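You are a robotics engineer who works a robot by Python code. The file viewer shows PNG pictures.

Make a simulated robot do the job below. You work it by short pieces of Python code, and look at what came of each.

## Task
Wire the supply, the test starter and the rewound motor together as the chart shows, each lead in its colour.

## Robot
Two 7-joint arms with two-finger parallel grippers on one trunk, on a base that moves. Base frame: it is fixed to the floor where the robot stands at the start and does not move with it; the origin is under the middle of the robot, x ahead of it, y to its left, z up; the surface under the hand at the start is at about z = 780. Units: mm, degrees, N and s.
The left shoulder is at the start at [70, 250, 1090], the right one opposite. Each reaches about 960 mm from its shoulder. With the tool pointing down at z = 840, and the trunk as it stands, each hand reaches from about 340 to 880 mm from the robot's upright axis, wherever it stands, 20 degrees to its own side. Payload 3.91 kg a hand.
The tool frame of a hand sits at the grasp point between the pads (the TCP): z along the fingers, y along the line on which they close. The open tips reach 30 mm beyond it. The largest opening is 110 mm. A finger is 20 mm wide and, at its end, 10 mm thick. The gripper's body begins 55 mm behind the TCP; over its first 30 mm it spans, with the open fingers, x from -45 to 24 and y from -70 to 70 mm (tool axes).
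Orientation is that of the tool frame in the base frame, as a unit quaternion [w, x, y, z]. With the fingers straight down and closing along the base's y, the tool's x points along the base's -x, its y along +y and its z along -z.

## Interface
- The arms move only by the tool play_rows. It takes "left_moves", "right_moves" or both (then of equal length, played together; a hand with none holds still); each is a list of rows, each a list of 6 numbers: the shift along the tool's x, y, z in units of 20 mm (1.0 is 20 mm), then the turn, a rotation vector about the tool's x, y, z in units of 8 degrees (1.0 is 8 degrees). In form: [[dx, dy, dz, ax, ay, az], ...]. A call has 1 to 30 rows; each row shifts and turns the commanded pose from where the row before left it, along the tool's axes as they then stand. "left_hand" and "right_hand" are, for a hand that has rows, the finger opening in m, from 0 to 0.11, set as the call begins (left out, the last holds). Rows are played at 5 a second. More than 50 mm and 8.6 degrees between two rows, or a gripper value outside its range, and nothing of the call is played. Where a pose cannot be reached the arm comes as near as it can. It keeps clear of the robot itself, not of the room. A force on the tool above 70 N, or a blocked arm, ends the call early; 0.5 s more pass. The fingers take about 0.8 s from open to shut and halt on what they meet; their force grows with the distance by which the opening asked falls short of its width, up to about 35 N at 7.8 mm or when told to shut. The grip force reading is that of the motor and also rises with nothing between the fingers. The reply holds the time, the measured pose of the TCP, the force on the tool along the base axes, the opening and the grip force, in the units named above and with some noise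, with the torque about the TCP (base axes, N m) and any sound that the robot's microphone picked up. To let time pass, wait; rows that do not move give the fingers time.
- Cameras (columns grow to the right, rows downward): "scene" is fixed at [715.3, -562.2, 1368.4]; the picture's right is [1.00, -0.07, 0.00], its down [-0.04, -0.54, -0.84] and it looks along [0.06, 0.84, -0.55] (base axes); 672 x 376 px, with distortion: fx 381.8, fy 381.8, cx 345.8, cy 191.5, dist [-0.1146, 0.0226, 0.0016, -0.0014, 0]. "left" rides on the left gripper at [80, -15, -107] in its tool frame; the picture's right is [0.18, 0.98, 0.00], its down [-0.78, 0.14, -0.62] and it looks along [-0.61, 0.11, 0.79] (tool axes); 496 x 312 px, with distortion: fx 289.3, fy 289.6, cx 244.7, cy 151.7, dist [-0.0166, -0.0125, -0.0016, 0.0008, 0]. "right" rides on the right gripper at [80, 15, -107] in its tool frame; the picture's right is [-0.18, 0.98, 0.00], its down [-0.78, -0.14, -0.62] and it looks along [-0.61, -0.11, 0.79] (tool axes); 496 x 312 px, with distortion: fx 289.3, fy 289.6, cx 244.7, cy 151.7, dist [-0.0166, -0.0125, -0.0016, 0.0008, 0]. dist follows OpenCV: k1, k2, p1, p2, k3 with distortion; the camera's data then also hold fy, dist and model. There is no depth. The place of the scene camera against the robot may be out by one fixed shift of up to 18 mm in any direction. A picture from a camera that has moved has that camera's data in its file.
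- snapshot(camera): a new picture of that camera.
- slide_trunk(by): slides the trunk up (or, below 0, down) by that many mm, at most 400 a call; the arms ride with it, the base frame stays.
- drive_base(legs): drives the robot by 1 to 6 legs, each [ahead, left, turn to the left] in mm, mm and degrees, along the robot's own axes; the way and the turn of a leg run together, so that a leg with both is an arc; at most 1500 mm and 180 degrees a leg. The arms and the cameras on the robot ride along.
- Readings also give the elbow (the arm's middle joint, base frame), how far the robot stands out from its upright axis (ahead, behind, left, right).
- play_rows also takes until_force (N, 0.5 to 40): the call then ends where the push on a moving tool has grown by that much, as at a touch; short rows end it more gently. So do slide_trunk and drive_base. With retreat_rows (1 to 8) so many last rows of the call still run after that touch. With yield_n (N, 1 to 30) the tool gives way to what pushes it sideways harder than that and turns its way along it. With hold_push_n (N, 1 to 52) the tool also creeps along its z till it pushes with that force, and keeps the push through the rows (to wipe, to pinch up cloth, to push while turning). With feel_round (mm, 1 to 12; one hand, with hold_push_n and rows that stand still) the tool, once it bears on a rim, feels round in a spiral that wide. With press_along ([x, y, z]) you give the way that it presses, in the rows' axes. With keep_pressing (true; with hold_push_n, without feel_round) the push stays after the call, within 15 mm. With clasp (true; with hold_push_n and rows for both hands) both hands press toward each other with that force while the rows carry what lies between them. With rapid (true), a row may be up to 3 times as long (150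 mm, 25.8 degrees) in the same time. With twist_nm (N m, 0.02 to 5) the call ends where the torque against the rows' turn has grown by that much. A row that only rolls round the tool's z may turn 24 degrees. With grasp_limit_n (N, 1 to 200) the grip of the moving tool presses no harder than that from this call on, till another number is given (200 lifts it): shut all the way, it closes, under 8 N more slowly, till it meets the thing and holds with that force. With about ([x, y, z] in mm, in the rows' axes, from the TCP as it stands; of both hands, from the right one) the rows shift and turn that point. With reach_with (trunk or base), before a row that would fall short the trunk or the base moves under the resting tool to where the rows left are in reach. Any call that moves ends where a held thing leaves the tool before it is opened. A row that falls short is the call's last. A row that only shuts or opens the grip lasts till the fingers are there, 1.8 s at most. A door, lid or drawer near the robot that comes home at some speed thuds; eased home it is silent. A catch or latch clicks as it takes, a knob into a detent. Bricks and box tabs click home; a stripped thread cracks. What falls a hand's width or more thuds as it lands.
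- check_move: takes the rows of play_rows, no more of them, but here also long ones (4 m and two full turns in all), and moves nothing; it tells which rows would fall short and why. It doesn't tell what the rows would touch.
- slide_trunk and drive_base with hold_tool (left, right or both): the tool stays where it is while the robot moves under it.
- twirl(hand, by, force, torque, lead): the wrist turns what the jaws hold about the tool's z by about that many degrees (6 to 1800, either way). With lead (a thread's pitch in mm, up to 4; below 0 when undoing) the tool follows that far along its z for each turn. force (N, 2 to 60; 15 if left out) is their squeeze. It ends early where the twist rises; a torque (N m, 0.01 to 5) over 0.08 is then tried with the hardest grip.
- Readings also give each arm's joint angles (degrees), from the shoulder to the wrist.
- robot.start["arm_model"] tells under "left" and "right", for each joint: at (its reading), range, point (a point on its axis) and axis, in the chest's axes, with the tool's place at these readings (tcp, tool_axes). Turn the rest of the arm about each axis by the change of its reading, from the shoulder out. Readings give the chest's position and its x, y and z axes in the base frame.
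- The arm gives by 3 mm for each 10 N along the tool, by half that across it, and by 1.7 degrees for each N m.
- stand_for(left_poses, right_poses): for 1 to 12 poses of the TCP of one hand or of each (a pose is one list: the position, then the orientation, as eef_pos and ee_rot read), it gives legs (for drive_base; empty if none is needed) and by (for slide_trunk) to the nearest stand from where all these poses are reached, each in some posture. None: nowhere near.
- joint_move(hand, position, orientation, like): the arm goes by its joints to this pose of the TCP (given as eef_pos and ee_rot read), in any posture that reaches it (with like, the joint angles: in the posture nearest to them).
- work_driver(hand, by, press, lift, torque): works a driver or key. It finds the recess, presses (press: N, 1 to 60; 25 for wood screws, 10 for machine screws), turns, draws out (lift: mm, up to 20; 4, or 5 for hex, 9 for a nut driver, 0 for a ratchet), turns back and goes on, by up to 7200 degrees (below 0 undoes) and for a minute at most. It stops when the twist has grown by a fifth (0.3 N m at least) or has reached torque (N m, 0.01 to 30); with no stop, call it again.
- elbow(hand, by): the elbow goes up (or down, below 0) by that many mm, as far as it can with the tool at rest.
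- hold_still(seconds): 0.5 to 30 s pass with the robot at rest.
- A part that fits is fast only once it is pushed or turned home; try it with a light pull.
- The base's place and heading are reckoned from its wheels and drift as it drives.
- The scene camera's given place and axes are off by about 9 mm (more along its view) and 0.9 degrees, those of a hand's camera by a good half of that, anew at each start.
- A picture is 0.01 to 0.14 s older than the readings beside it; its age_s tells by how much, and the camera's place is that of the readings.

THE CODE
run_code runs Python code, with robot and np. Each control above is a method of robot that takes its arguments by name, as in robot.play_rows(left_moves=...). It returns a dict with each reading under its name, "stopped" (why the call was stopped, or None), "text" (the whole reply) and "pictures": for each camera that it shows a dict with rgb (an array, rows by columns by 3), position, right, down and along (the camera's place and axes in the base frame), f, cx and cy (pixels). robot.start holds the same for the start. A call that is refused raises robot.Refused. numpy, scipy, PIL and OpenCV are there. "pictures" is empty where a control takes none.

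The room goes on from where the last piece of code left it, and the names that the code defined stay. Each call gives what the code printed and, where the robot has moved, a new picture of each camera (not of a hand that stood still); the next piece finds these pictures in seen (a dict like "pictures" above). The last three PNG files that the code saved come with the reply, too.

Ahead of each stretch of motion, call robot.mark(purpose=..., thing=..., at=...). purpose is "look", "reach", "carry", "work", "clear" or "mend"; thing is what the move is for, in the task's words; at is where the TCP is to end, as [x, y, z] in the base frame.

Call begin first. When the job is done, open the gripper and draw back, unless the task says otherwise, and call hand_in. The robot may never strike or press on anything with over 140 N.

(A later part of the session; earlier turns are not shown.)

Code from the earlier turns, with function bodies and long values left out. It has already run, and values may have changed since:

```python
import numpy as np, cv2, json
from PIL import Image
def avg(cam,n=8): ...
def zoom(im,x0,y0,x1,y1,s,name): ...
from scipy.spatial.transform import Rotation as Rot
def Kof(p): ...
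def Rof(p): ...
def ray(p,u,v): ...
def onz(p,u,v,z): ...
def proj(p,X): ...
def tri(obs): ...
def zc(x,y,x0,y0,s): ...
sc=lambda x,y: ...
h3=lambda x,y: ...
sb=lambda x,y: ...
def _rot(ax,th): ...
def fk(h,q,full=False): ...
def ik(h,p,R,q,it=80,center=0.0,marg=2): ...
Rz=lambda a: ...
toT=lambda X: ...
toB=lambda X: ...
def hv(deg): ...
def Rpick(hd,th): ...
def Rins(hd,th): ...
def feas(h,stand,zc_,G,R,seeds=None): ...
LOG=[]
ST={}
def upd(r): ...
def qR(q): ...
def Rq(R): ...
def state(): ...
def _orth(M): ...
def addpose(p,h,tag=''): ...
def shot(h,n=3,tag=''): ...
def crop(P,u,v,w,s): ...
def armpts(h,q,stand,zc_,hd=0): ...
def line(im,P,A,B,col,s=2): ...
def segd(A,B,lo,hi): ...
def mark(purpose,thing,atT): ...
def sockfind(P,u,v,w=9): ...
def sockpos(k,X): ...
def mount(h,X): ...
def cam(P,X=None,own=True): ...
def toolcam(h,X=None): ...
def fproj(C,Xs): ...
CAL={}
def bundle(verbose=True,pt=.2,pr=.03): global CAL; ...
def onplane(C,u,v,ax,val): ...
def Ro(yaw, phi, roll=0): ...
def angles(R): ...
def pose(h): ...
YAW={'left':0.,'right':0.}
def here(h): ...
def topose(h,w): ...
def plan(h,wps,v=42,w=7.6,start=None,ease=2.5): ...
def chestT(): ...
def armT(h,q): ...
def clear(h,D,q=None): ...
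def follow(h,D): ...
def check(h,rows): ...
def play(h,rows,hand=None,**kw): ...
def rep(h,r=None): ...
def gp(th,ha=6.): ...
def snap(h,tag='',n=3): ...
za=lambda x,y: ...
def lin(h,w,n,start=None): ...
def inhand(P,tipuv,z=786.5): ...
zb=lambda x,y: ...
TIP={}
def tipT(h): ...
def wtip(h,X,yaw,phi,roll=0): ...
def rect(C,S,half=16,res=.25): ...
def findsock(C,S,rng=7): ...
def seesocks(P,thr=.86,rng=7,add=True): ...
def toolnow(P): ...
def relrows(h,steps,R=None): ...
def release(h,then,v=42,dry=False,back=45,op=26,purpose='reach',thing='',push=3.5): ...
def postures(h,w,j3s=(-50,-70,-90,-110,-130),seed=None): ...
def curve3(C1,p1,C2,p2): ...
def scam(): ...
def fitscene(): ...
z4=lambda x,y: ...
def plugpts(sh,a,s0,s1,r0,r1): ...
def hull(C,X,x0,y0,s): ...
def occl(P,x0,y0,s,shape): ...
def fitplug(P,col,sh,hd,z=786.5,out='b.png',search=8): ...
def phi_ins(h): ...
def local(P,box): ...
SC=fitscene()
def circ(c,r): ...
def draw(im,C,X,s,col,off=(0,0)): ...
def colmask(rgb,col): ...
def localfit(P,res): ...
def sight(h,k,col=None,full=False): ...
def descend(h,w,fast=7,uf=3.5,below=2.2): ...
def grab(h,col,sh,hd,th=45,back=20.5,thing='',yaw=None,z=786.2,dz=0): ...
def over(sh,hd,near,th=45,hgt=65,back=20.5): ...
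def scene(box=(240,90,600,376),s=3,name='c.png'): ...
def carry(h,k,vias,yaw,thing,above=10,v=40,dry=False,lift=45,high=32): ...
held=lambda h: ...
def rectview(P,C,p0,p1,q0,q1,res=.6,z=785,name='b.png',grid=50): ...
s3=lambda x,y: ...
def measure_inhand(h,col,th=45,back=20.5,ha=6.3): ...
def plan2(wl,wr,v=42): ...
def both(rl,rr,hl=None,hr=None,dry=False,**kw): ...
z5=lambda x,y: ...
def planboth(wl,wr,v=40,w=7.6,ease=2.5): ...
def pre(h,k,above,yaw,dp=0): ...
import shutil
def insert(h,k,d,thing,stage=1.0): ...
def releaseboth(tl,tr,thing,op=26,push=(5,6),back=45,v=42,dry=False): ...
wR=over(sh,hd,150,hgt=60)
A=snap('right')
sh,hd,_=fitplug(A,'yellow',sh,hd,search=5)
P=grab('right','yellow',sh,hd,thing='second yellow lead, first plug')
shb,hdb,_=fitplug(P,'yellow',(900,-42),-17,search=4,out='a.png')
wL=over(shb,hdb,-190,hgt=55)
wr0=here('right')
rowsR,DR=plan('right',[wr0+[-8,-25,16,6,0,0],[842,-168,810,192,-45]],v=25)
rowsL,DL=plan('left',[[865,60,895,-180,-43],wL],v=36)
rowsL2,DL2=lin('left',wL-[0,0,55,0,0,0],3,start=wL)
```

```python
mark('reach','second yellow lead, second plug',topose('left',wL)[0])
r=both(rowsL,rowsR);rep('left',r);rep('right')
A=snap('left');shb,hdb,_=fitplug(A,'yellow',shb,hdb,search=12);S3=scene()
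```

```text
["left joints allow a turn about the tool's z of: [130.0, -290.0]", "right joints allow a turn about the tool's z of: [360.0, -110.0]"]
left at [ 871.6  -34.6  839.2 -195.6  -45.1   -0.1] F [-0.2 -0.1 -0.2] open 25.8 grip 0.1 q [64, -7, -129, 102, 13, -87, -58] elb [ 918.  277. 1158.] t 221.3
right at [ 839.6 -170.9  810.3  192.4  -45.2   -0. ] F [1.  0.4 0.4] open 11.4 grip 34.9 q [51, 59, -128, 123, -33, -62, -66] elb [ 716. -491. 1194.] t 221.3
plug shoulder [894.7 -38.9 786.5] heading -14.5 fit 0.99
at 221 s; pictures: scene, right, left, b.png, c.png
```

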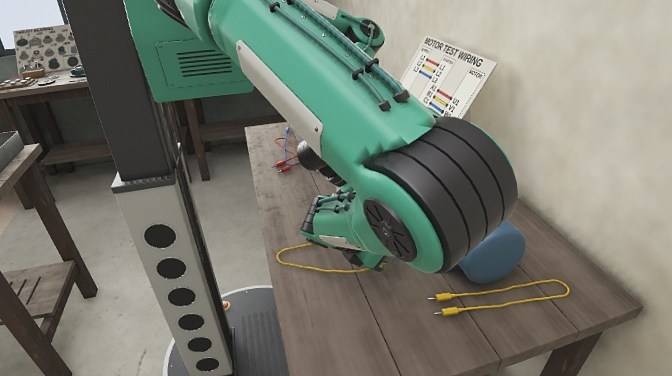

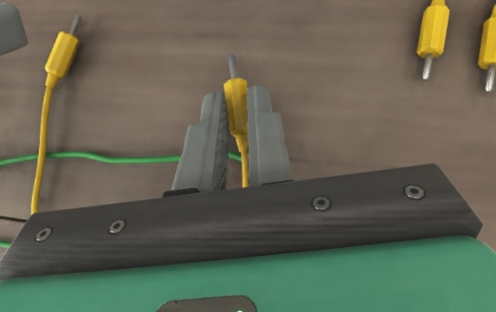

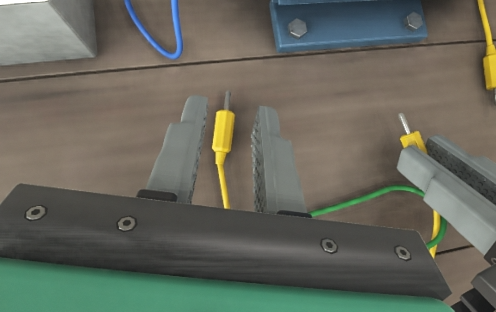

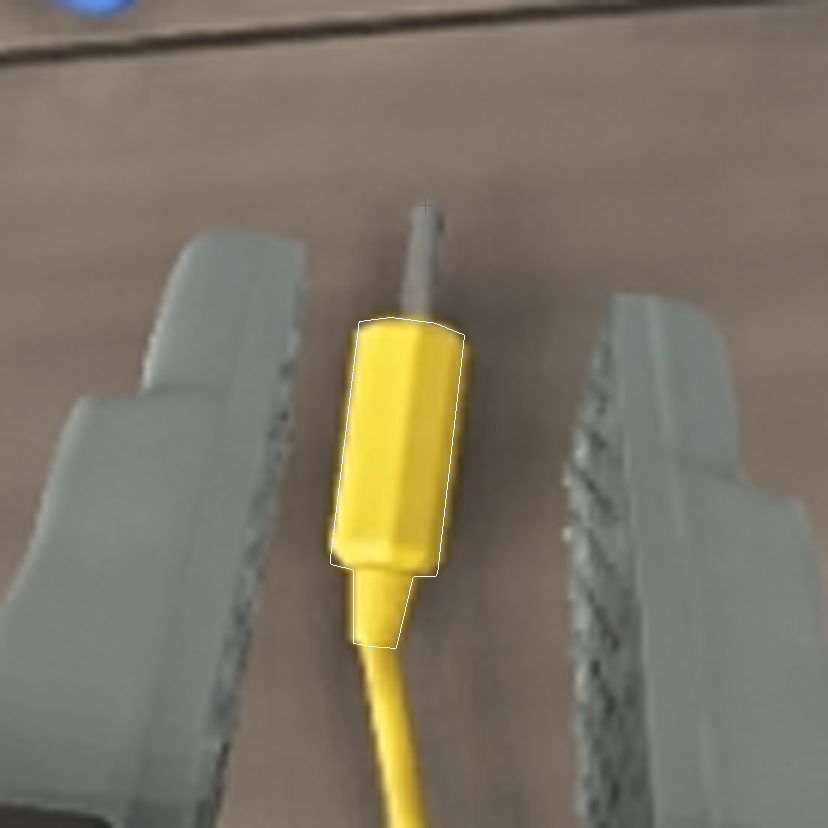

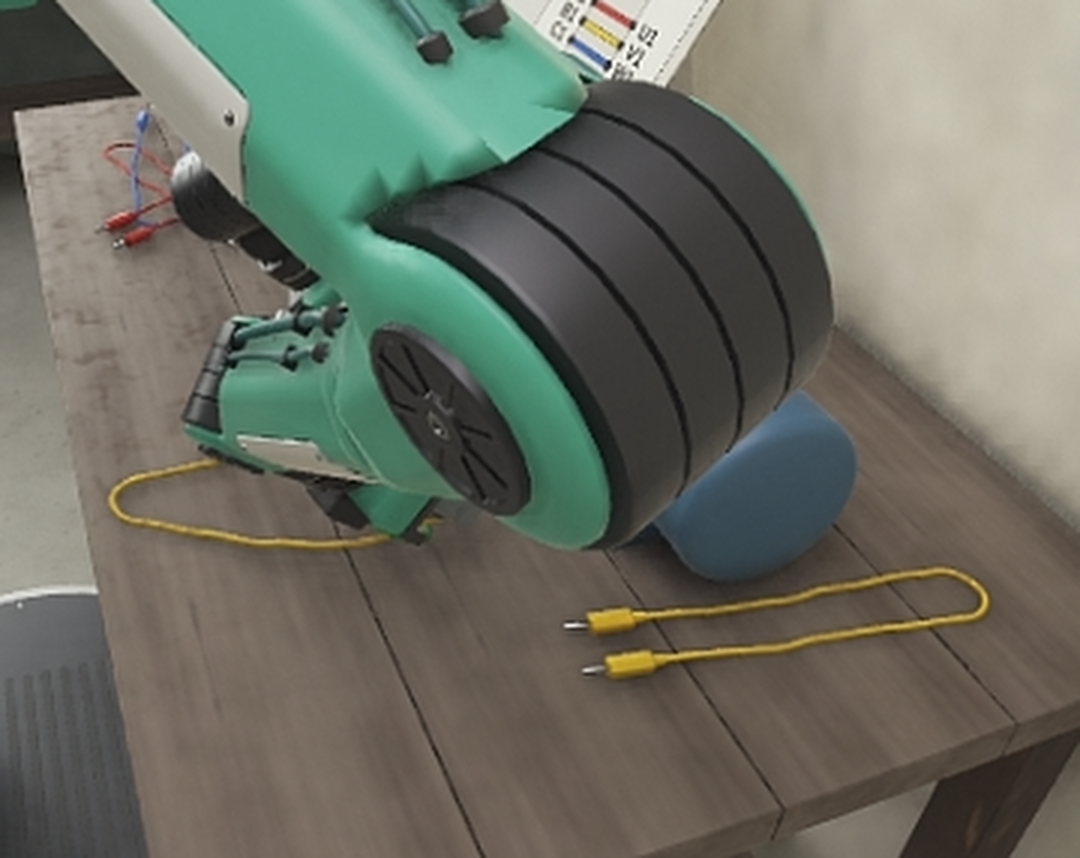

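```python
P=grab('left','yellow',shb,hdb,thing='second yellow lead, second plug')
if P is not None and held('left'):
    wl0,wr0=here('left'),here('right')
    PB=planboth([wl0+[0,12,45,0,0,0],[885,20,950,-192,-38],[915,35,1070,-185,-25]],[wr0+[5,14,30,0,0,0],[868,-125,950,188,-38],[905,-120,1070,180,-25]],v=30)
```

```text
touch [ 875.5  -34.8  787.3 -194.9  -44.9   -0.1] [ 0.4 -0.2  0. ]
   ["left joints allow a turn about the tool's z of: [130.0, -290.0]"]
left at [ 875.7  -34.4  787.  -194.9  -44.9   -0.1] F [-0.4 -0.4  0.5] open 11.8 grip 35.1 q [57, -5, -129, 95, 7, -83, -60] elb [ 889.  291. 1115.] t 224.9
plug shoulder [895.3 -39.4 787.1] heading -15.7 fit 0.96
tip in tool [20.1  0.1 51.1] nominal [20.2  0.  51.4] axis [0.709, 0.015, 0.705] opening 11.8
left 13 {'table': 36} ([81.0, 10.0, -95.0, 122.0, 55.0, -96.0, -73.0], np.float64(0.0), 'forearm-motor', 227)
right 13 {} ([88.0, 57.0, -105.0, 142.0, 50.0, -81.0, -88.0], np.float64(36.4), 'forearm-motor', 256)
apart [143, 142, 139, 138, 139, 140, 143, 145, 148, 151, 153, 155, 155, 155]
right hand would fall short: row 8, 9, 10, 11, 12, 13 (row 8: joint 4 at its end (1 is at the shoulder); short by 4.0 mm and 0.0 degrees; the last pose is in reach with the trunk moved by 50.0 mm; with reach_with the robot looks for a place from which the rows are in reach)
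at 225 s; pictures: scene, left, b.png
```

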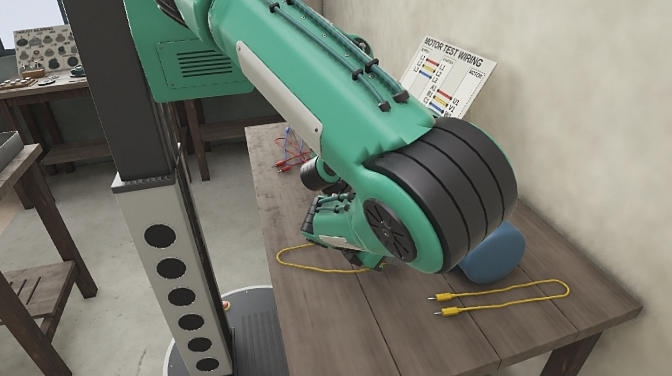

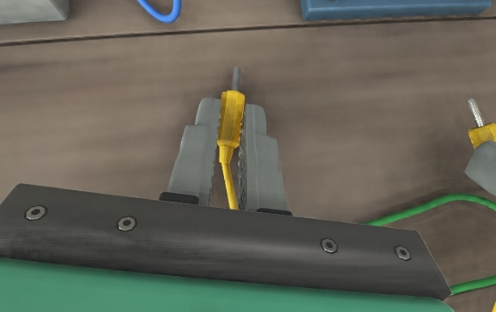

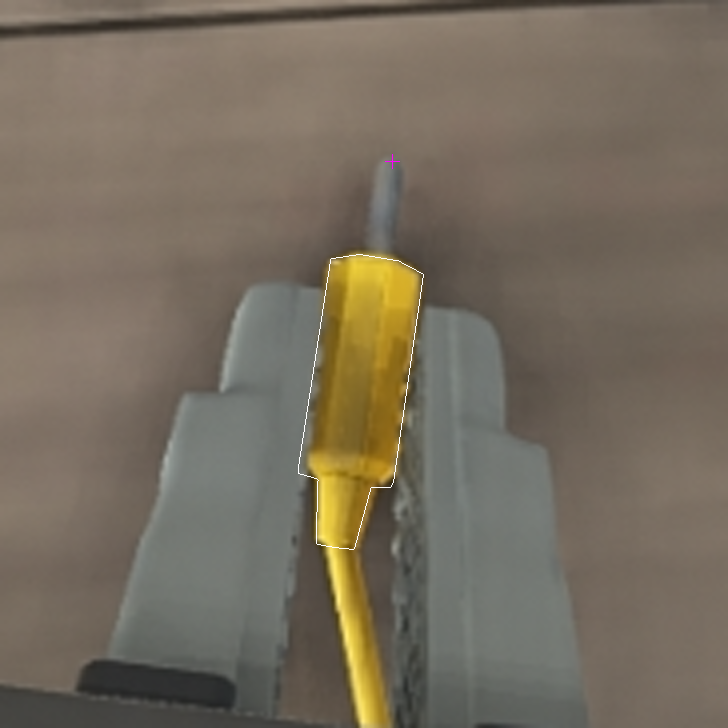

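```python
TIP['left'][1]=-0.2
PB=planboth([wl0+[8,6,16,0,0,0],[898,-15,820,-193,-47]],[wr0+[35,6,2,0,0,0],[905,-155,820,188,-48]],v=16)
print(ST['trunk travel left (down, up)'],toT(ST['chest position']))
mark('carry','second yellow lead, out of the green loop',topose('right',PB['right'][1][-1])[0]+[0,0,130])
r=both(PB['left'][0],PB['right'][0]);rep('left',r);rep('right')
r=upd(robot.slide_trunk(by=130));print(r['stopped'],toT(ST['chest position']));rep('left');rep('right')
S3=scene()
```

```text
left 7 {'table': 36} ([61.0, -2.0, -127.0, 100.0, 7.0, -85.0, -60.0], np.float64(0.0), 'forearm-motor', 222)
right 7 {} ([54.0, 54.0, -123.0, 120.0, -25.0, -64.0, -67.0], np.float64(0.0), 'forearm-motor', 203)
apart [143, 142, 139, 138, 137, 138, 140, 140]
every row is in reach
[-779.0, 161.0] [ 494.7   94.6 1346.2]
   ["left joints allow a turn about the tool's z of: [130.0, -290.0]", "right joints allow a turn about the tool's z of: [360.0, -120.0]"]
left at [ 897.9  -14.8  820.5 -192.6  -47.2    0.3] F [0.3 0.  0.4] open 11.8 grip 35.1 q [60, -2, -127, 100, 6, -86, -59] elb [ 905.  311. 1137.] t 226.8
right at [ 907.7 -155.8  818.4  188.1  -47.9    0.1] F [-0.2  0.4  0. ] open 11.4 grip 34.8 q [51, 56, -119, 120, -26, -62, -69] elb [ 731. -476. 1184.] t 226.8
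None [ 496.6   93.8 1474.3]
left at [ 897.4  -14.6  951.  -192.6  -47.3    0.2] F [ 0.2 -0.1  0.4] open 11.8 grip 34.9 q [60, -2, -127, 100, 6, -86, -59] elb [ 905.  310. 1266.] t 228.9
right at [ 907.2 -153.9  950.1  188.1  -47.8    0.1] F [ 0.3  0.3 -0.2] open 11.3 grip 34.4 q [51, 56, -120, 120, -25, -63, -69] elb [ 736. -475. 1312.] t 228.9
at 229 s; pictures: scene, right, left, c.png
```

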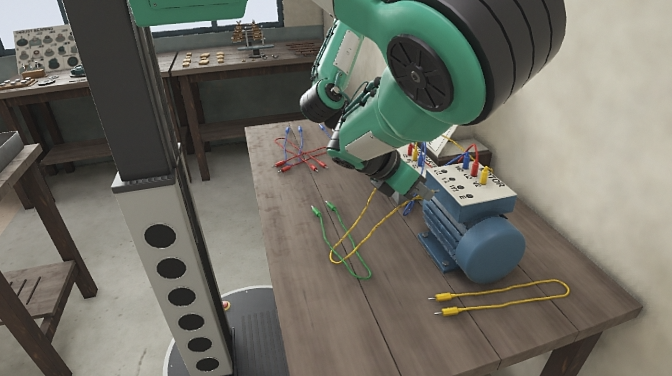

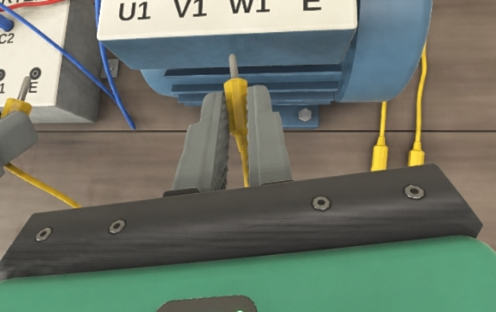

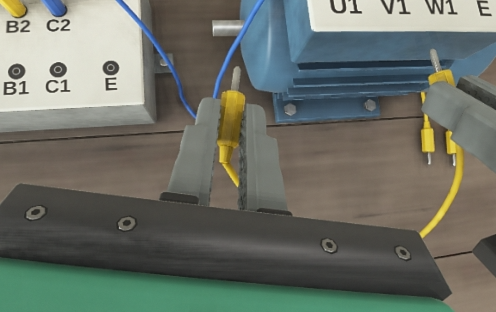

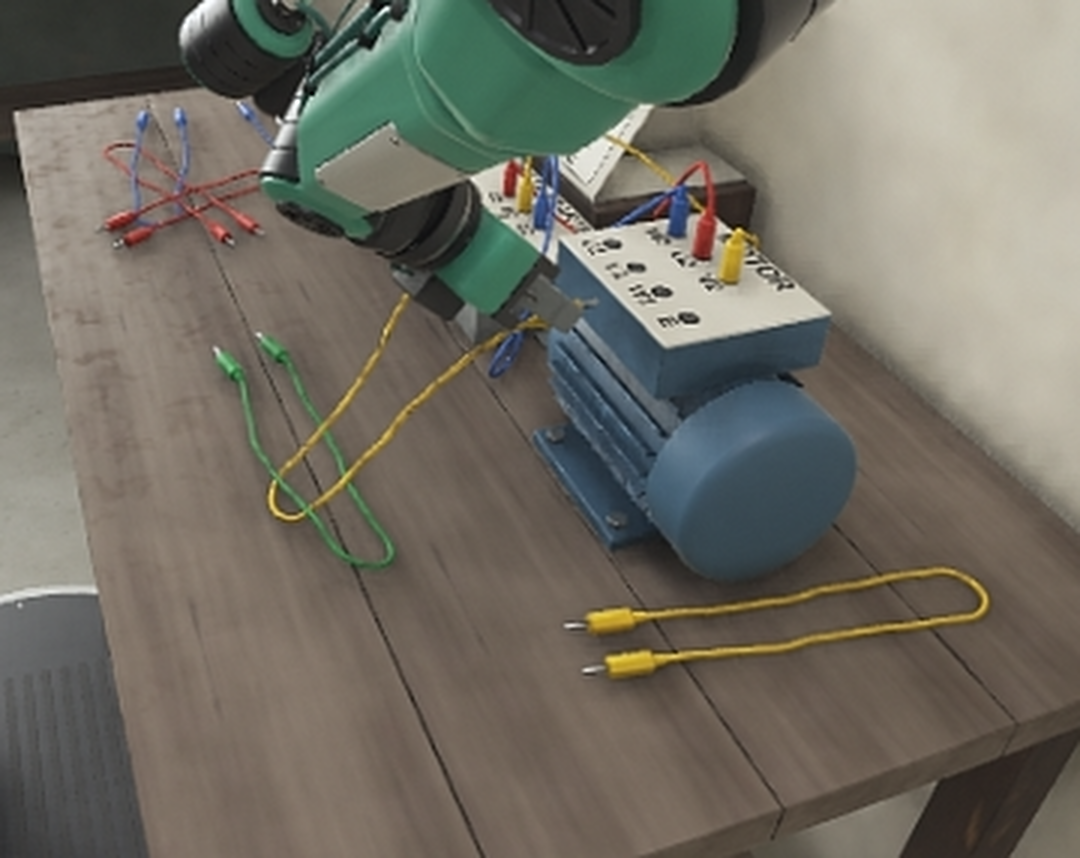

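```python
PB=planboth([[905,0,1035,-190,-45],[935,110,1090,-110,-12],pre('left','B1',175,-20,8)+[0,0,0,0,-8,0],pre('left','B1',45,-3),pre('left','B1',10,-3)],
            [[915,-160,1035,186,-45],[945,-190,1095,110,-12],pre('right','V1',90,20,6)+[0,-10,0,0,-8,0],pre('right','V1',36,0),pre('right','V1',10,0)],v=45,w=8.45)
```

```text
left 31 {} ([7.0, 20.0, -57.0, 98.0, -24.0, -62.0, 67.0], np.float64(0.0), 'forearm-motor', 266)
right 31 {} ([26.0, 50.0, -73.0, 120.0, -7.0, -67.0, 81.0], np.float64(0.0), 'forearm-motor', 228)
apart [140, 143, 149, 165, 189, 207, 222, 237, 250, 262, 273, 283, 292, 299, 304, 307, 309, 310, 310, 309, 308, 306, 303, 300, 296, 292, 289, 287, 289, 295, 298, 298]
every row is in reach
at 229 s; pictures: scene
```

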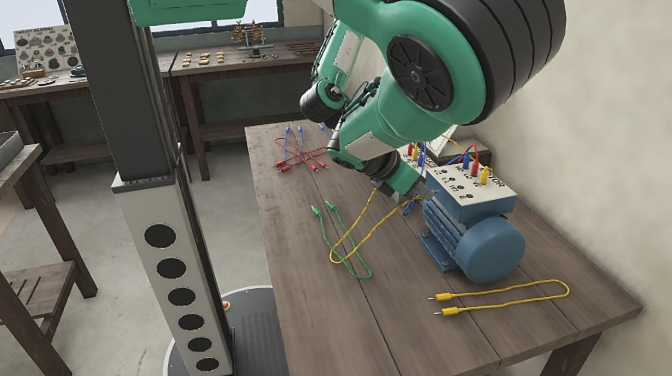

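```python
mark('carry','second yellow lead to starter B1 and motor V1',topose('right',PB['right'][1][-1])[0])
r=both(PB['left'][0],PB['right'][0]);rep('left',r);rep('right')
dR=sight('right','V1');shutil.copy('a.png','b.png');dL=sight('left','B1',full=True);S3=scene()
```

```text
["left joints allow a turn about the tool's z of: [310.0, -150.0]", "right joints allow a turn about the tool's z of: [180.0, -300.0]"]
left at [ 988.6  152.7  896.6 -363.2   45.     0.1] F [-0.3  0.6 -0.7] open 11.5 grip 35.0 q [22, 26, -78, 97, -18, -67, 84] elb [ 711.  501. 1134.] t 236.8
right at [ 985.8 -129.6 1002.3  359.9   45.2    0.4] F [-0.  -0.2 -1.7] open 11.3 grip 35.1 q [24, 51, -72, 120, -7, -65, 81] elb [ 669. -456. 1233.] t 236.8
  U1 [295.84, 23.07] 0.98 [0.2 1. ];  V1 [235.16, 34.37] 0.98 [0.2 0.9];  W1 [177.05, 45.33] 0.98 [0.2 0.8];  mE [121.61, 56.03] 0.97 [0.3 0.6];
rms 0.03 socket-tip [  0.2   3.3 -11.3] axis tilt [0.  0.4] pose corr [0.3, -0.95, -0.3, 0.01, -0.01, -0.01]
  A1 [299.81, 55.76] 0.98 [-0.   0.9];  B1 [239.74, 46.44] 0.98 [-0.   0.5];  C1 [178.14, 36.93] 0.98 [-0.1 -0. ];  E [96.84, 24.94] 0.98 [-0.  -0.8];  L2 [461.9, 82.06] 0.98 [0.1 2.3];  L3 [407.83, 73.08] 0.98 [0.1 1.8];
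socket-tip [ -4.6  -0.1 -10. ] axis tilt [-0.1  0.1] pose corr [1.32, -0.26, -1.03, 0.0, -0.03, 0.04]
at 237 s; pictures: scene, right, left, b.png, a.png, c.png
```

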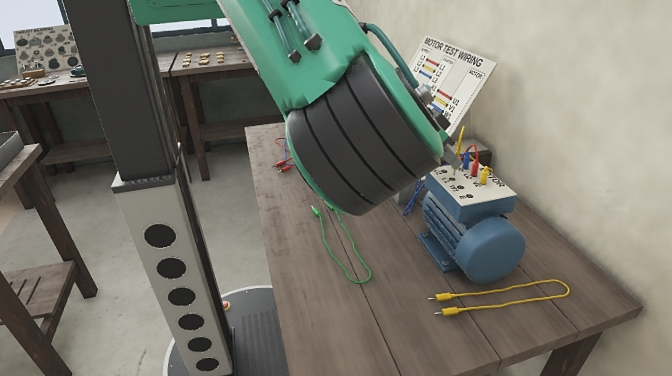

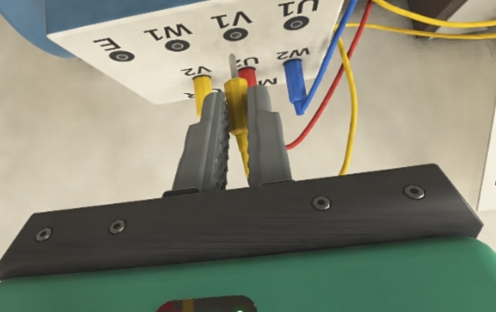

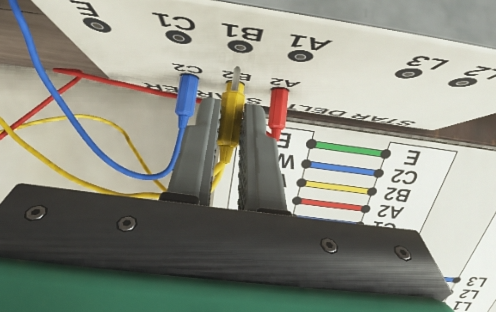

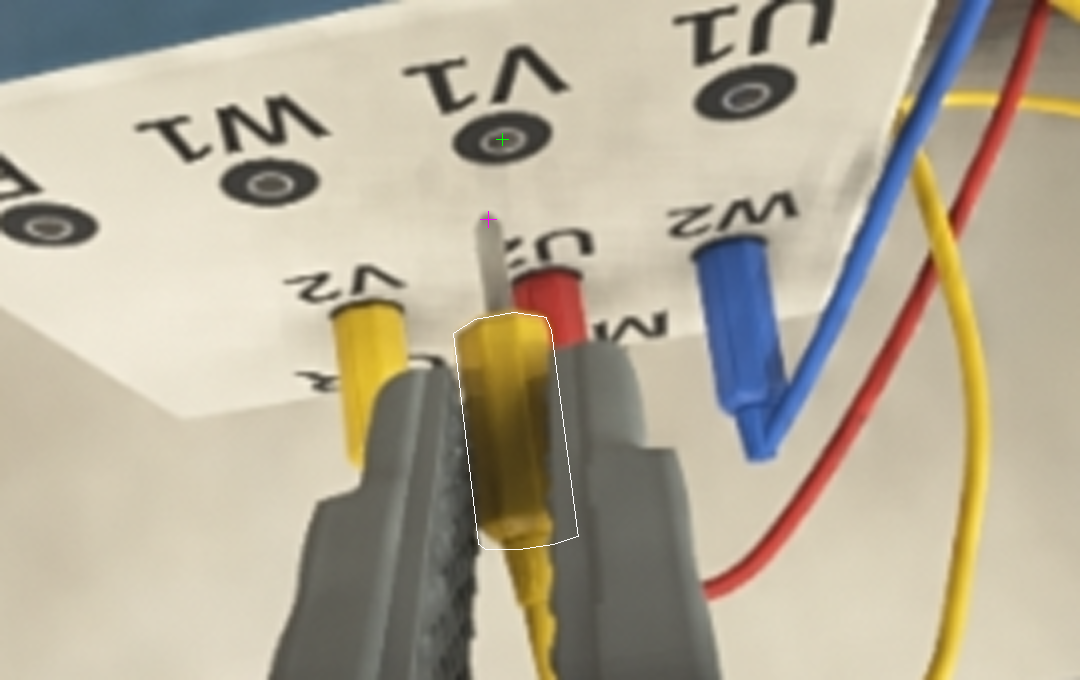

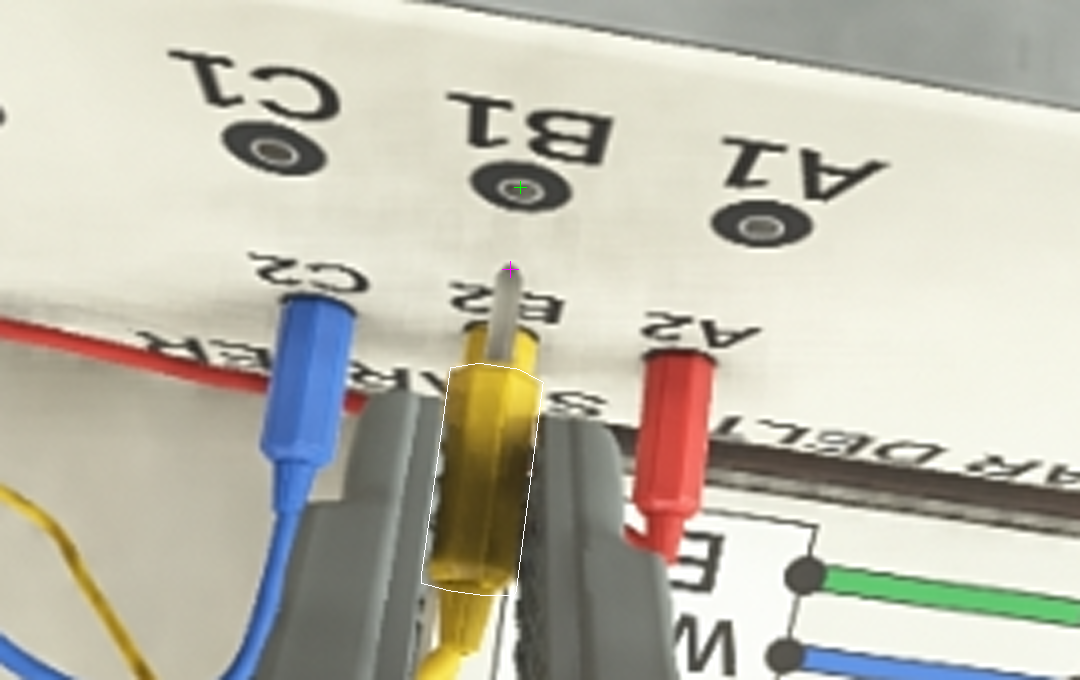

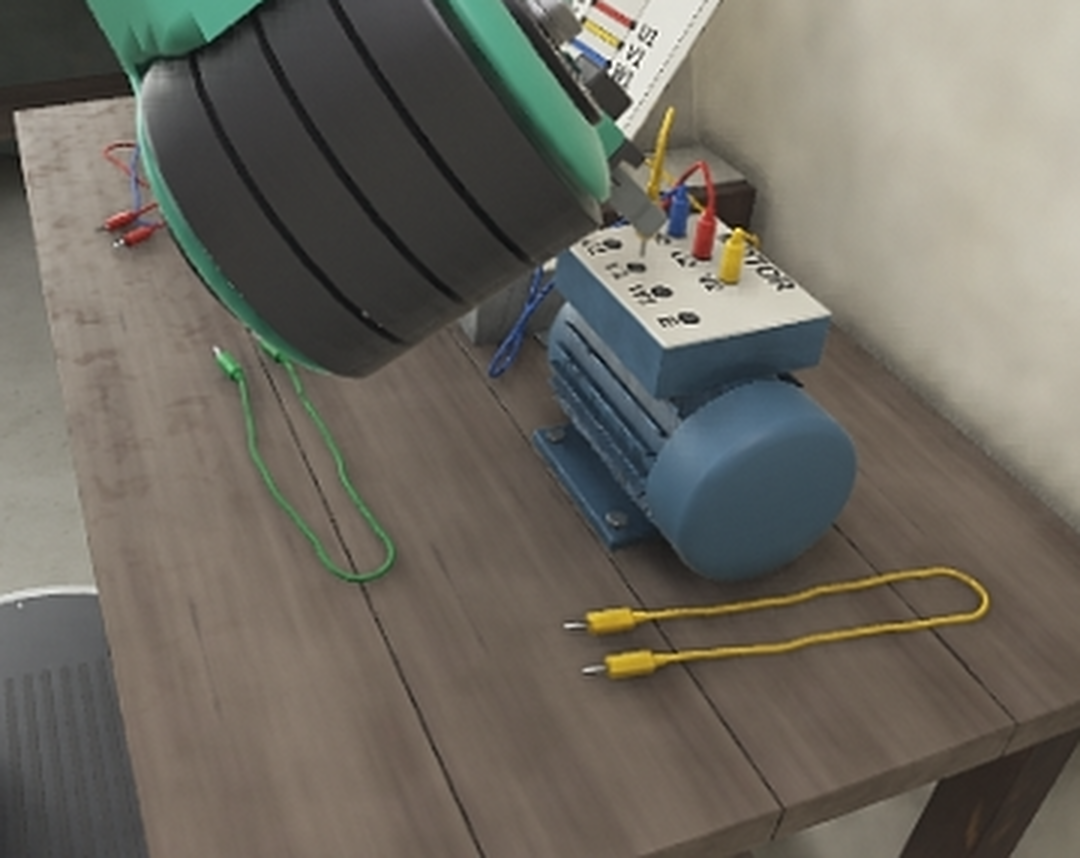

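```python
YAW.update(left=0.,right=0.)
def track(h,rows):
    w=here(h);R=Ro(*w[3:]);y=w[3]
    for r_ in rows:
        R=R@Rot.from_rotvec(np.radians(np.array(r_[3:])*8)).as_matrix();a=angles(R)[0];y=a+360*np.round((y-a)/360)
    return y
_play,_both=play,both
def play(h,rows,hand=None,**kw):
    y=track(h,rows) if np.abs(np.array(rows)[:,3:]).sum()>5 else None
    r=_play(h,rows,hand,**kw)
    if y is not None and not r['stopped']:YAW[h]=y
    return r
def both(rl,rr,hl=None,hr=None,dry=False,**kw):
    if dry:return _both(rl,rr,dry=True)
    y=dict(left=track('left',rl),right=track('right',rr));r=_both(rl,rr,hl,hr,**kw)
    if not r['stopped']:YAW.update(y)
    return r
ok=insert('left','B1',dL,'second yellow lead into starter B1',stage=1.8);shutil.copy('a.png','b.png')
if ok:
    dR=sight('right','V1');ok=insert('right','V1',dR,'second yellow lead into motor V1',stage=1.8)
```

```text
A1 [296.45, 72.29] 0.98 [0.5 1.3];  B1 [238.38, 63.49] 0.94 [0.4 1. ];  C1 [178.95, 54.56] 0.98 [0.4 0.8];  E [100.51, 43.15] 0.97 [0.5 0.5];  L2 [453.64, 96.9] 0.97 [0.6 2.5];  L3 [401.14, 88.54] 0.97 [0.6 2. ];
rms 0.03 socket-tip [ 2.1  0.4 -3. ] axis tilt [-0.1  0.1] pose corr [0.8, -0.92, -0.58, -0.07, -0.01, -0.11]
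 started [-2.7 -0.5 -7.3] F [-0.7  0.5  2.2] False
   ["left joints allow a turn about the tool's z of: [310.0, -140.0]", 'heard: snap']
left at [984.  152.  871.   -3.   45.6   0.3] F [-2.6  5.5 19.8] open 11.5 grip 35.7 q [21, 24, -78, 93, -21, -65, 86] elb [ 704.  494. 1130.] t 240.3
  A1 [293.04, 101.85] 0.97 [1.8 0.1];  C1 [172.78, 84.71] 0.97 [ 1.7 -0.7];  E [92.13, 73.39] 0.96 [ 1.7 -1.2];  L2 [453.29, 125.38] 0.94 [2.3 1.8];  L3 [399.76, 117.49] 0.96 [2.3 1.1];
rms 0.06 socket-tip [ 0.7 -0.  15.3] axis tilt [0.5 0.2] pose corr [0.13, 0.32, -0.63, -0.05, 0.01, 0.01]
SEATED depth 15.3 snap True
  U1 [294.1, 22.71] 0.98 [0.9 1.1];  V1 [233.8, 33.92] 0.98 [1.  0.9];  W1 [176.16, 44.73] 0.98 [1.  0.8];  mE [121.12, 55.37] 0.97 [1.1 0.5];
rms 0.03 socket-tip [  1.2   2.6 -12.4] axis tilt [0.  0.4] pose corr [-0.16, -1.02, -0.46, 0.01, 0.01, -0.04]
  U1 [292.9, 38.63] 0.97 [ 0.3 -0.5];  V1 [231.28, 49.95] 0.91 [ 0.6 -0.5];  W1 [172.32, 60.56] 0.98 [ 0.5 -0.6];  mE [116.17, 71.01] 0.96 [ 0.6 -0.7];
rms 0.06 socket-tip [-1.6  0.2 -2. ] axis tilt [-0.1  0.4] pose corr [-0.2, 0.46, -0.12, 0.04, 0.01, -0.01]
 started [-1.3  0.1 -9.4] F [-1.4 -0.5  3.8] False
   ["right joints allow a turn about the tool's z of: [180.0, -300.0]", 'heard: snap']
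right at [ 985.2 -127.   975.8   -0.3   46.1    0.2] F [-2.3 -1.3 18.5] open 11.3 grip 35.7 q [23, 49, -73, 116, -11, -63, 83] elb [ 668. -446. 1222.] t 244.5
  U1 [296.3, 70.69] 0.97 [ 0.9 -0.2];  W1 [175.86, 91.17] 0.97 [ 1.1 -0.5];  mE [119.86, 100.8] 0.94 [ 1.1 -0.8];
rms 0.01 socket-tip [ 0.6 -0.4 15.2] axis tilt [0.8 0.3] pose corr [-0.14, 0.22, -0.29, 0.04, 0.01, -0.0]
SEATED depth 15.2 snap True
at 245 s; pictures: scene, right, left, b.png, a.png
```

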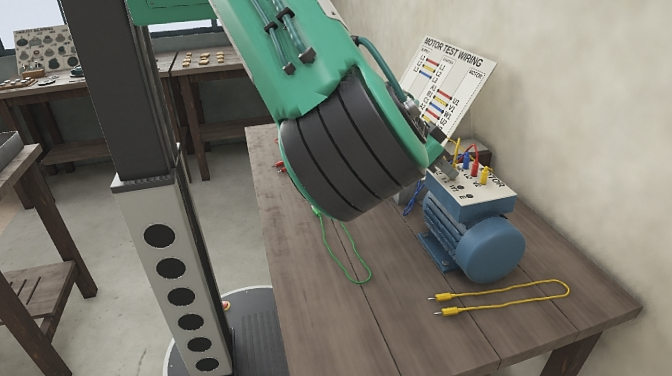

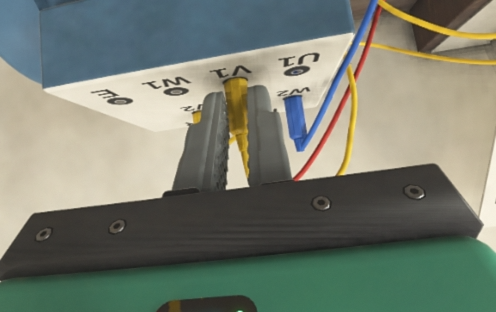

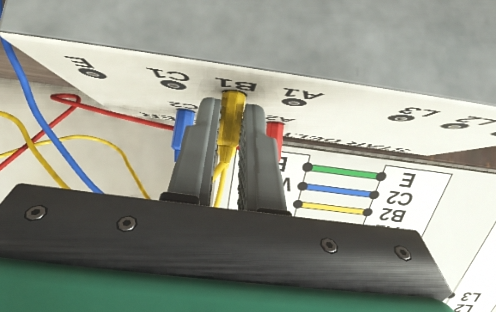

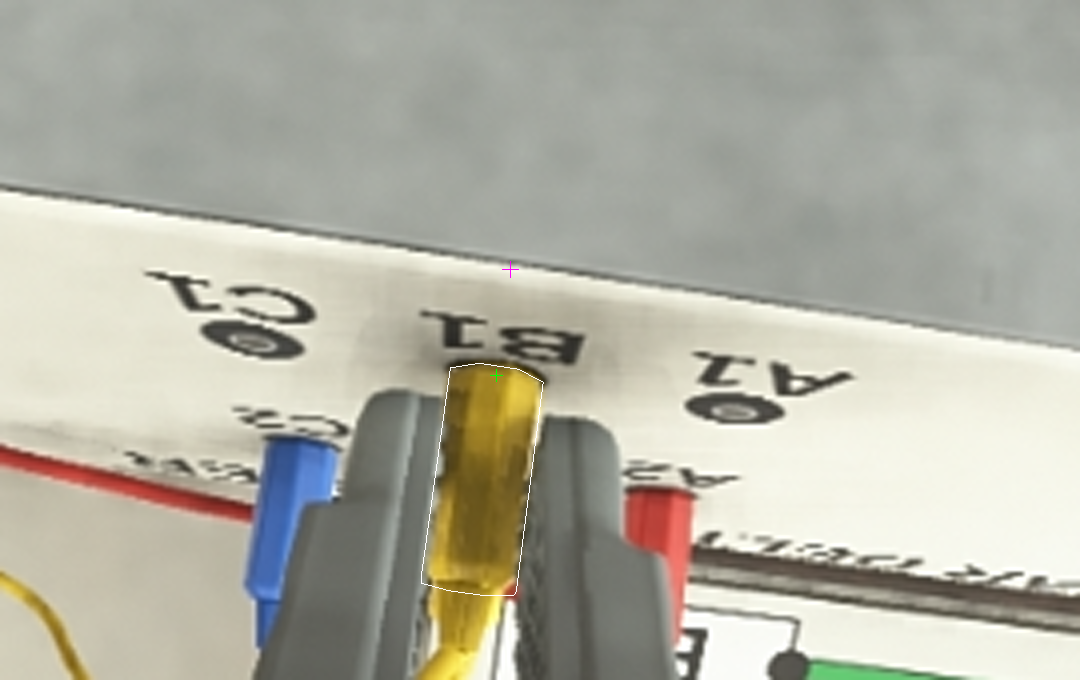

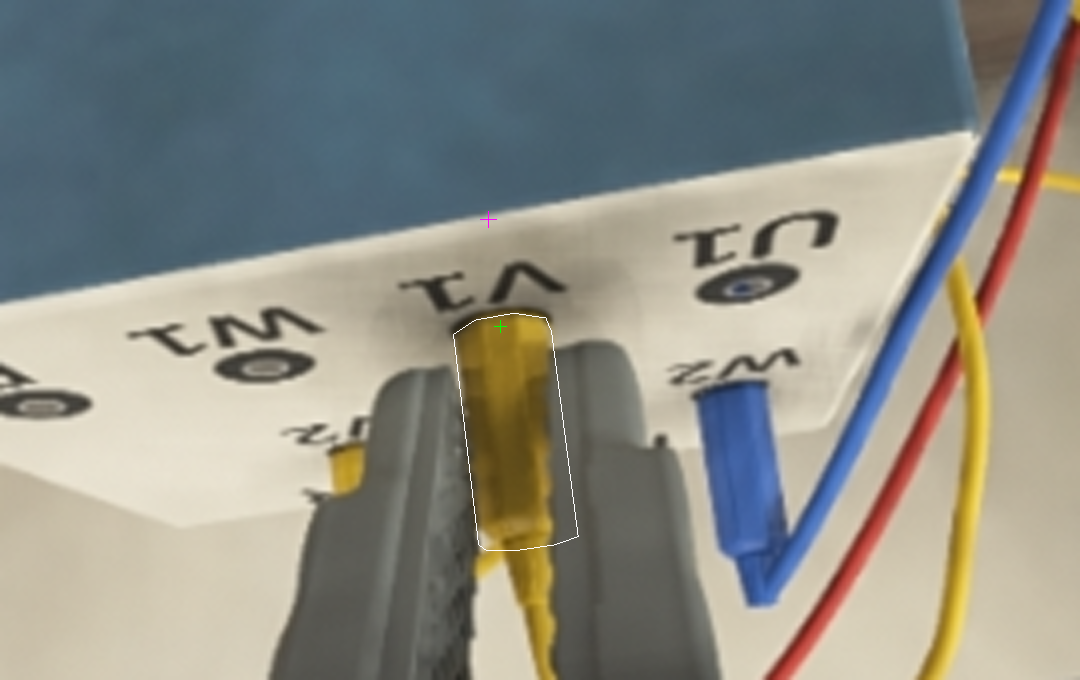

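```python
S3=avg('scene',3);_=rectview(LOG[-5] if False else S3,SC,620,900,-220,200,res=.45,grid=20)
for h,wq,sd in(('right',[728,80,786,-85,-45],[29,33,-56,100,81,-67,117]),('right',[762,92,786,-75,-45],[29,33,-56,100,81,-67,117]),('left',[740,80,786,-85,-45],[45,0,-100,90,80,-100,0])):
    print(h,wq);postures(h,np.array(wq),(-60,-90,-120),seed=sd)
for k in('U1','W1'):
    print(k);postures('left',np.r_[sockpos(k,CAL)+[0,0,21],-12,45],(-70,-95,-120),seed=[60,-10,-90,70,20,-80,90])
```

```text
right [728, 80, 786, -85, -45]
   [ -1.  30. -60.  91.  62. -37. 110.] 0.1 [ 555. -337. 1117.] 212
   [ 19.  34. -90.  91.  63. -20. 128.] 0.1 [ 664. -365. 1150.] 212
   [  38.   30. -120.   91.   14.   -6.  195.] 16.7 [ 765. -343. 1190.] 216
right [762, 92, 786, -75, -45]
   [  5.  26. -60.  85.  68. -47.  99.] 0.1 [ 597. -313. 1108.] 153
   [ 24.  30. -90.  85.  82. -28. 107.] 0.1 [ 700. -341. 1150.] 153
   [  44.   26. -120.   85.  104.   -9.  104.] 0.2 [ 801. -316. 1202.] 152
left [740, 80, 786, -85, -45]
   [   4.  -13.  -60.   56.  -20. -111.  -22.] 0.2 [ 599.  235. 1091.] 199
   [  20.   -9.  -90.   56.   20. -111.   -3.] 0.2 [ 697.  259. 1107.] 199
   [  36.  -13. -120.   56.   56. -101.   11.] 0.2 [ 781.  232. 1159.] 199
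U1
   [ 21.  -5. -70.  84. -21. -73.  64.] 0.2 [ 711.  289. 1107.] 205
   [ 42.  -2. -95.  84.  -2. -78.  87.] 0.2 [ 830.  306. 1180.] 205
   [  64.   -9. -120.   84.   17.  -75.  112.] 0.2 [ 908.  261. 1293.] 205
W1
   [ 22. -15. -70.  72. -24. -71.  65.] 0.2 [ 711.  221. 1124.] 205
   [ 42. -12. -95.  72.  -2. -76.  87.] 0.2 [ 820.  236. 1188.] 205
   [  62.  -18. -120.   72.   22.  -72.  109.] 0.2 [ 886.  197. 1293.] 205
at 245 s; pictures: b.png
```

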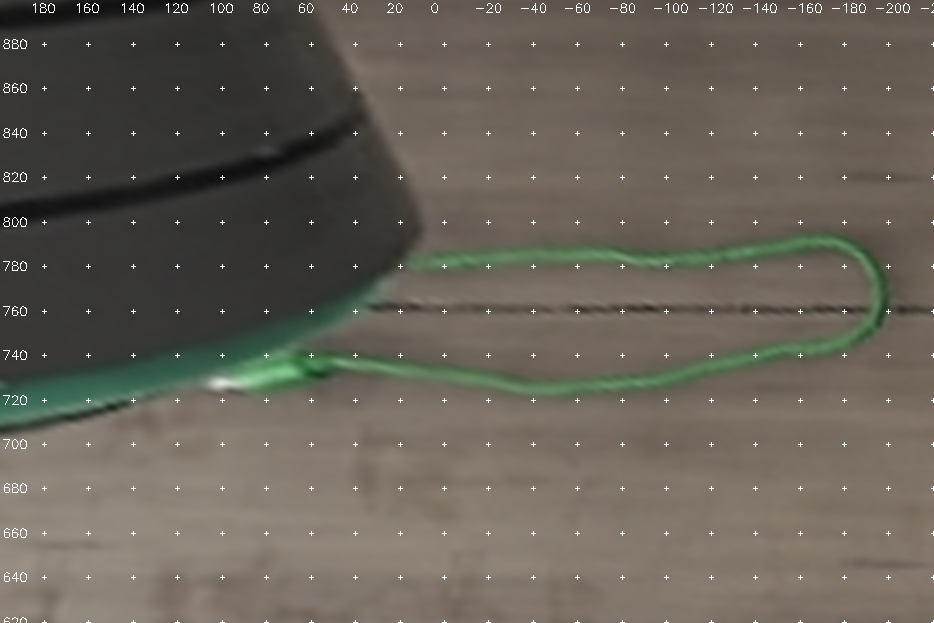

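```python
sh,hd=np.array([765,100,786.5]),105
wR=over(sh,hd,-70,hgt=60);print(wR)
r=releaseboth([[850,260,970,-15,10],[790,330,960,-45,-28]],[[860,-60,1010,-15,10],[785,50,920,-60,-34],wR],('second yellow lead at B1 and V1','green lead, first plug'),op=25)
A=snap('right');sh,hd,_=fitplug(A,'green',sh,hd,search=12);S3=scene()
```

```text
[771.1  77.3 846.  -75.  -45.    0. ]
left 15 {} ([37.0, 44.0, -83.0, 116.0, 57.0, -104.0, 30.0], np.float64(0.0), 'forearm-motor', 268)
right 19 {} ([-5.0, 23.0, -42.0, 96.0, 59.0, -63.0, 100.0], np.float64(0.0), 'forearm-motor', 150)
every row is in reach
   ["left joints allow a turn about the tool's z of: [210.0, -150.0]", "right joints allow a turn about the tool's z of: [90.0, -290.0]"]
left at [792.  332.  954.4 -44.8 -28.5  -0.9] F [ 0.5 -0.  -0.3] open 25.5 grip 0.0 q [37, 44, -84, 115, 57, -102, 30] elb [ 750.  608. 1235.] t 250.9
right at [770.7  78.  839.9 -74.9 -45.   -0.5] F [ 0.9 -0.3 -0.6] open 25.4 grip 0.1 q [-4, 24, -43, 95, 60, -61, 100] elb [ 540. -300. 1100.] t 250.9
plug shoulder [770.7 104.1 786.5] heading 105.9 fit 0.92
at 251 s; pictures: scene, right, left, b.png, c.png
```

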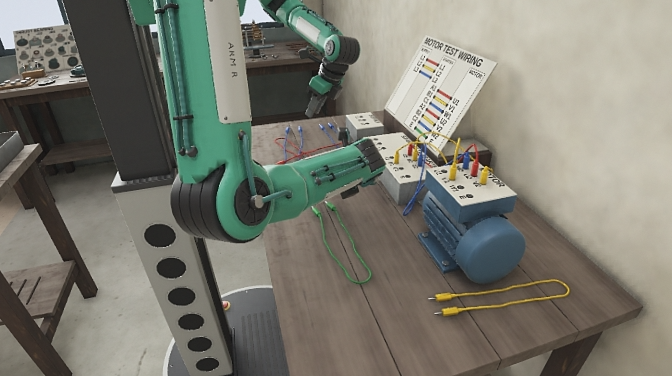

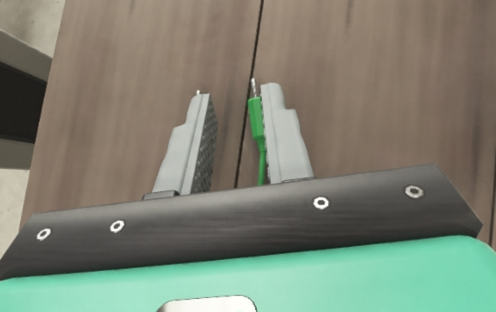

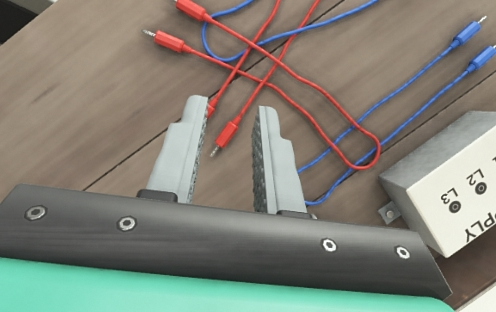

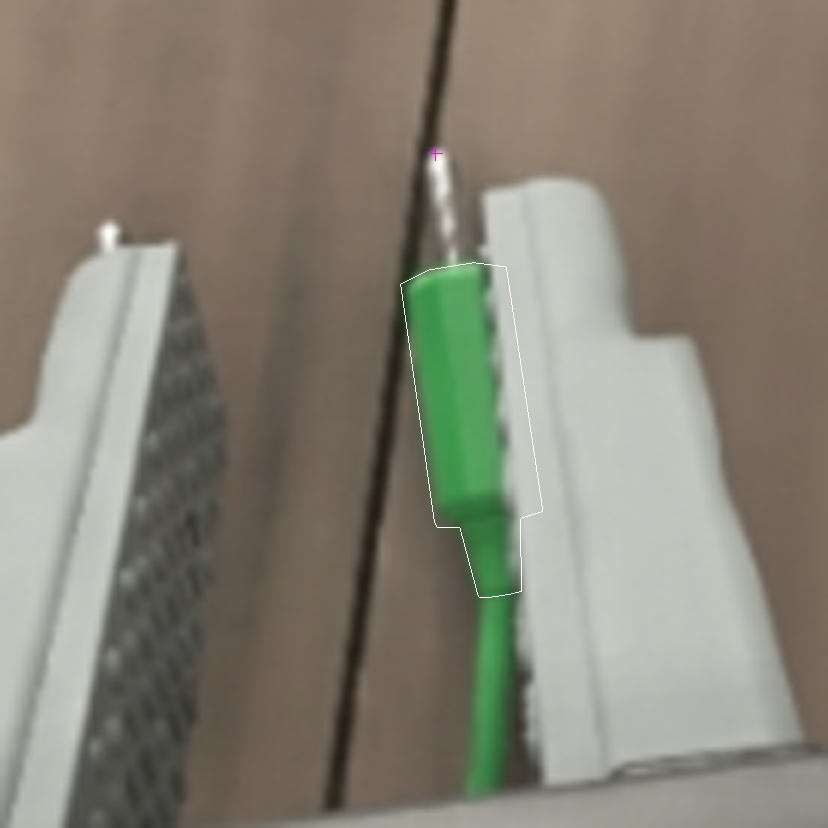

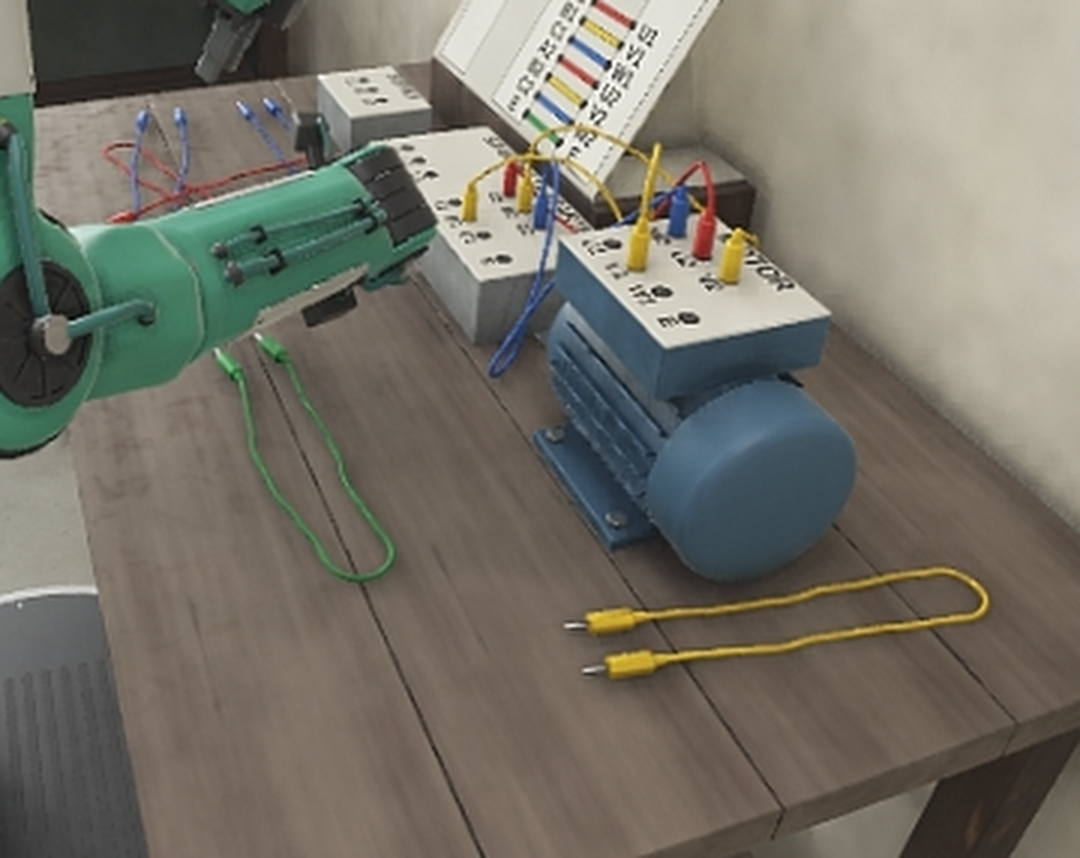

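```python
import inspect
print(here('right'),here('left'),sh,hd)
```

```text
[770.7  78.  839.9 -74.9 -45.   -0.5] [792.  332.  954.4 -44.8 -28.5  -0.9] [770.7 104.1 786.5] 105.885132850331
at 251 s; pictures: none, as the robot has not moved
```

```python
A=snap('right');B=snap('left')
ia=rectview(A,cam(A),600,950,-250,250,.6,name=None);ib=rectview(B,cam(B),600,1000,150,720,.7,name=None)
Image.fromarray(ia).save('a.png');Image.fromarray(ib).save('b.png')
S=scene((150,90,620,376),2)
```

```text
at 251 s; pictures: a.png, b.png, c.png
```

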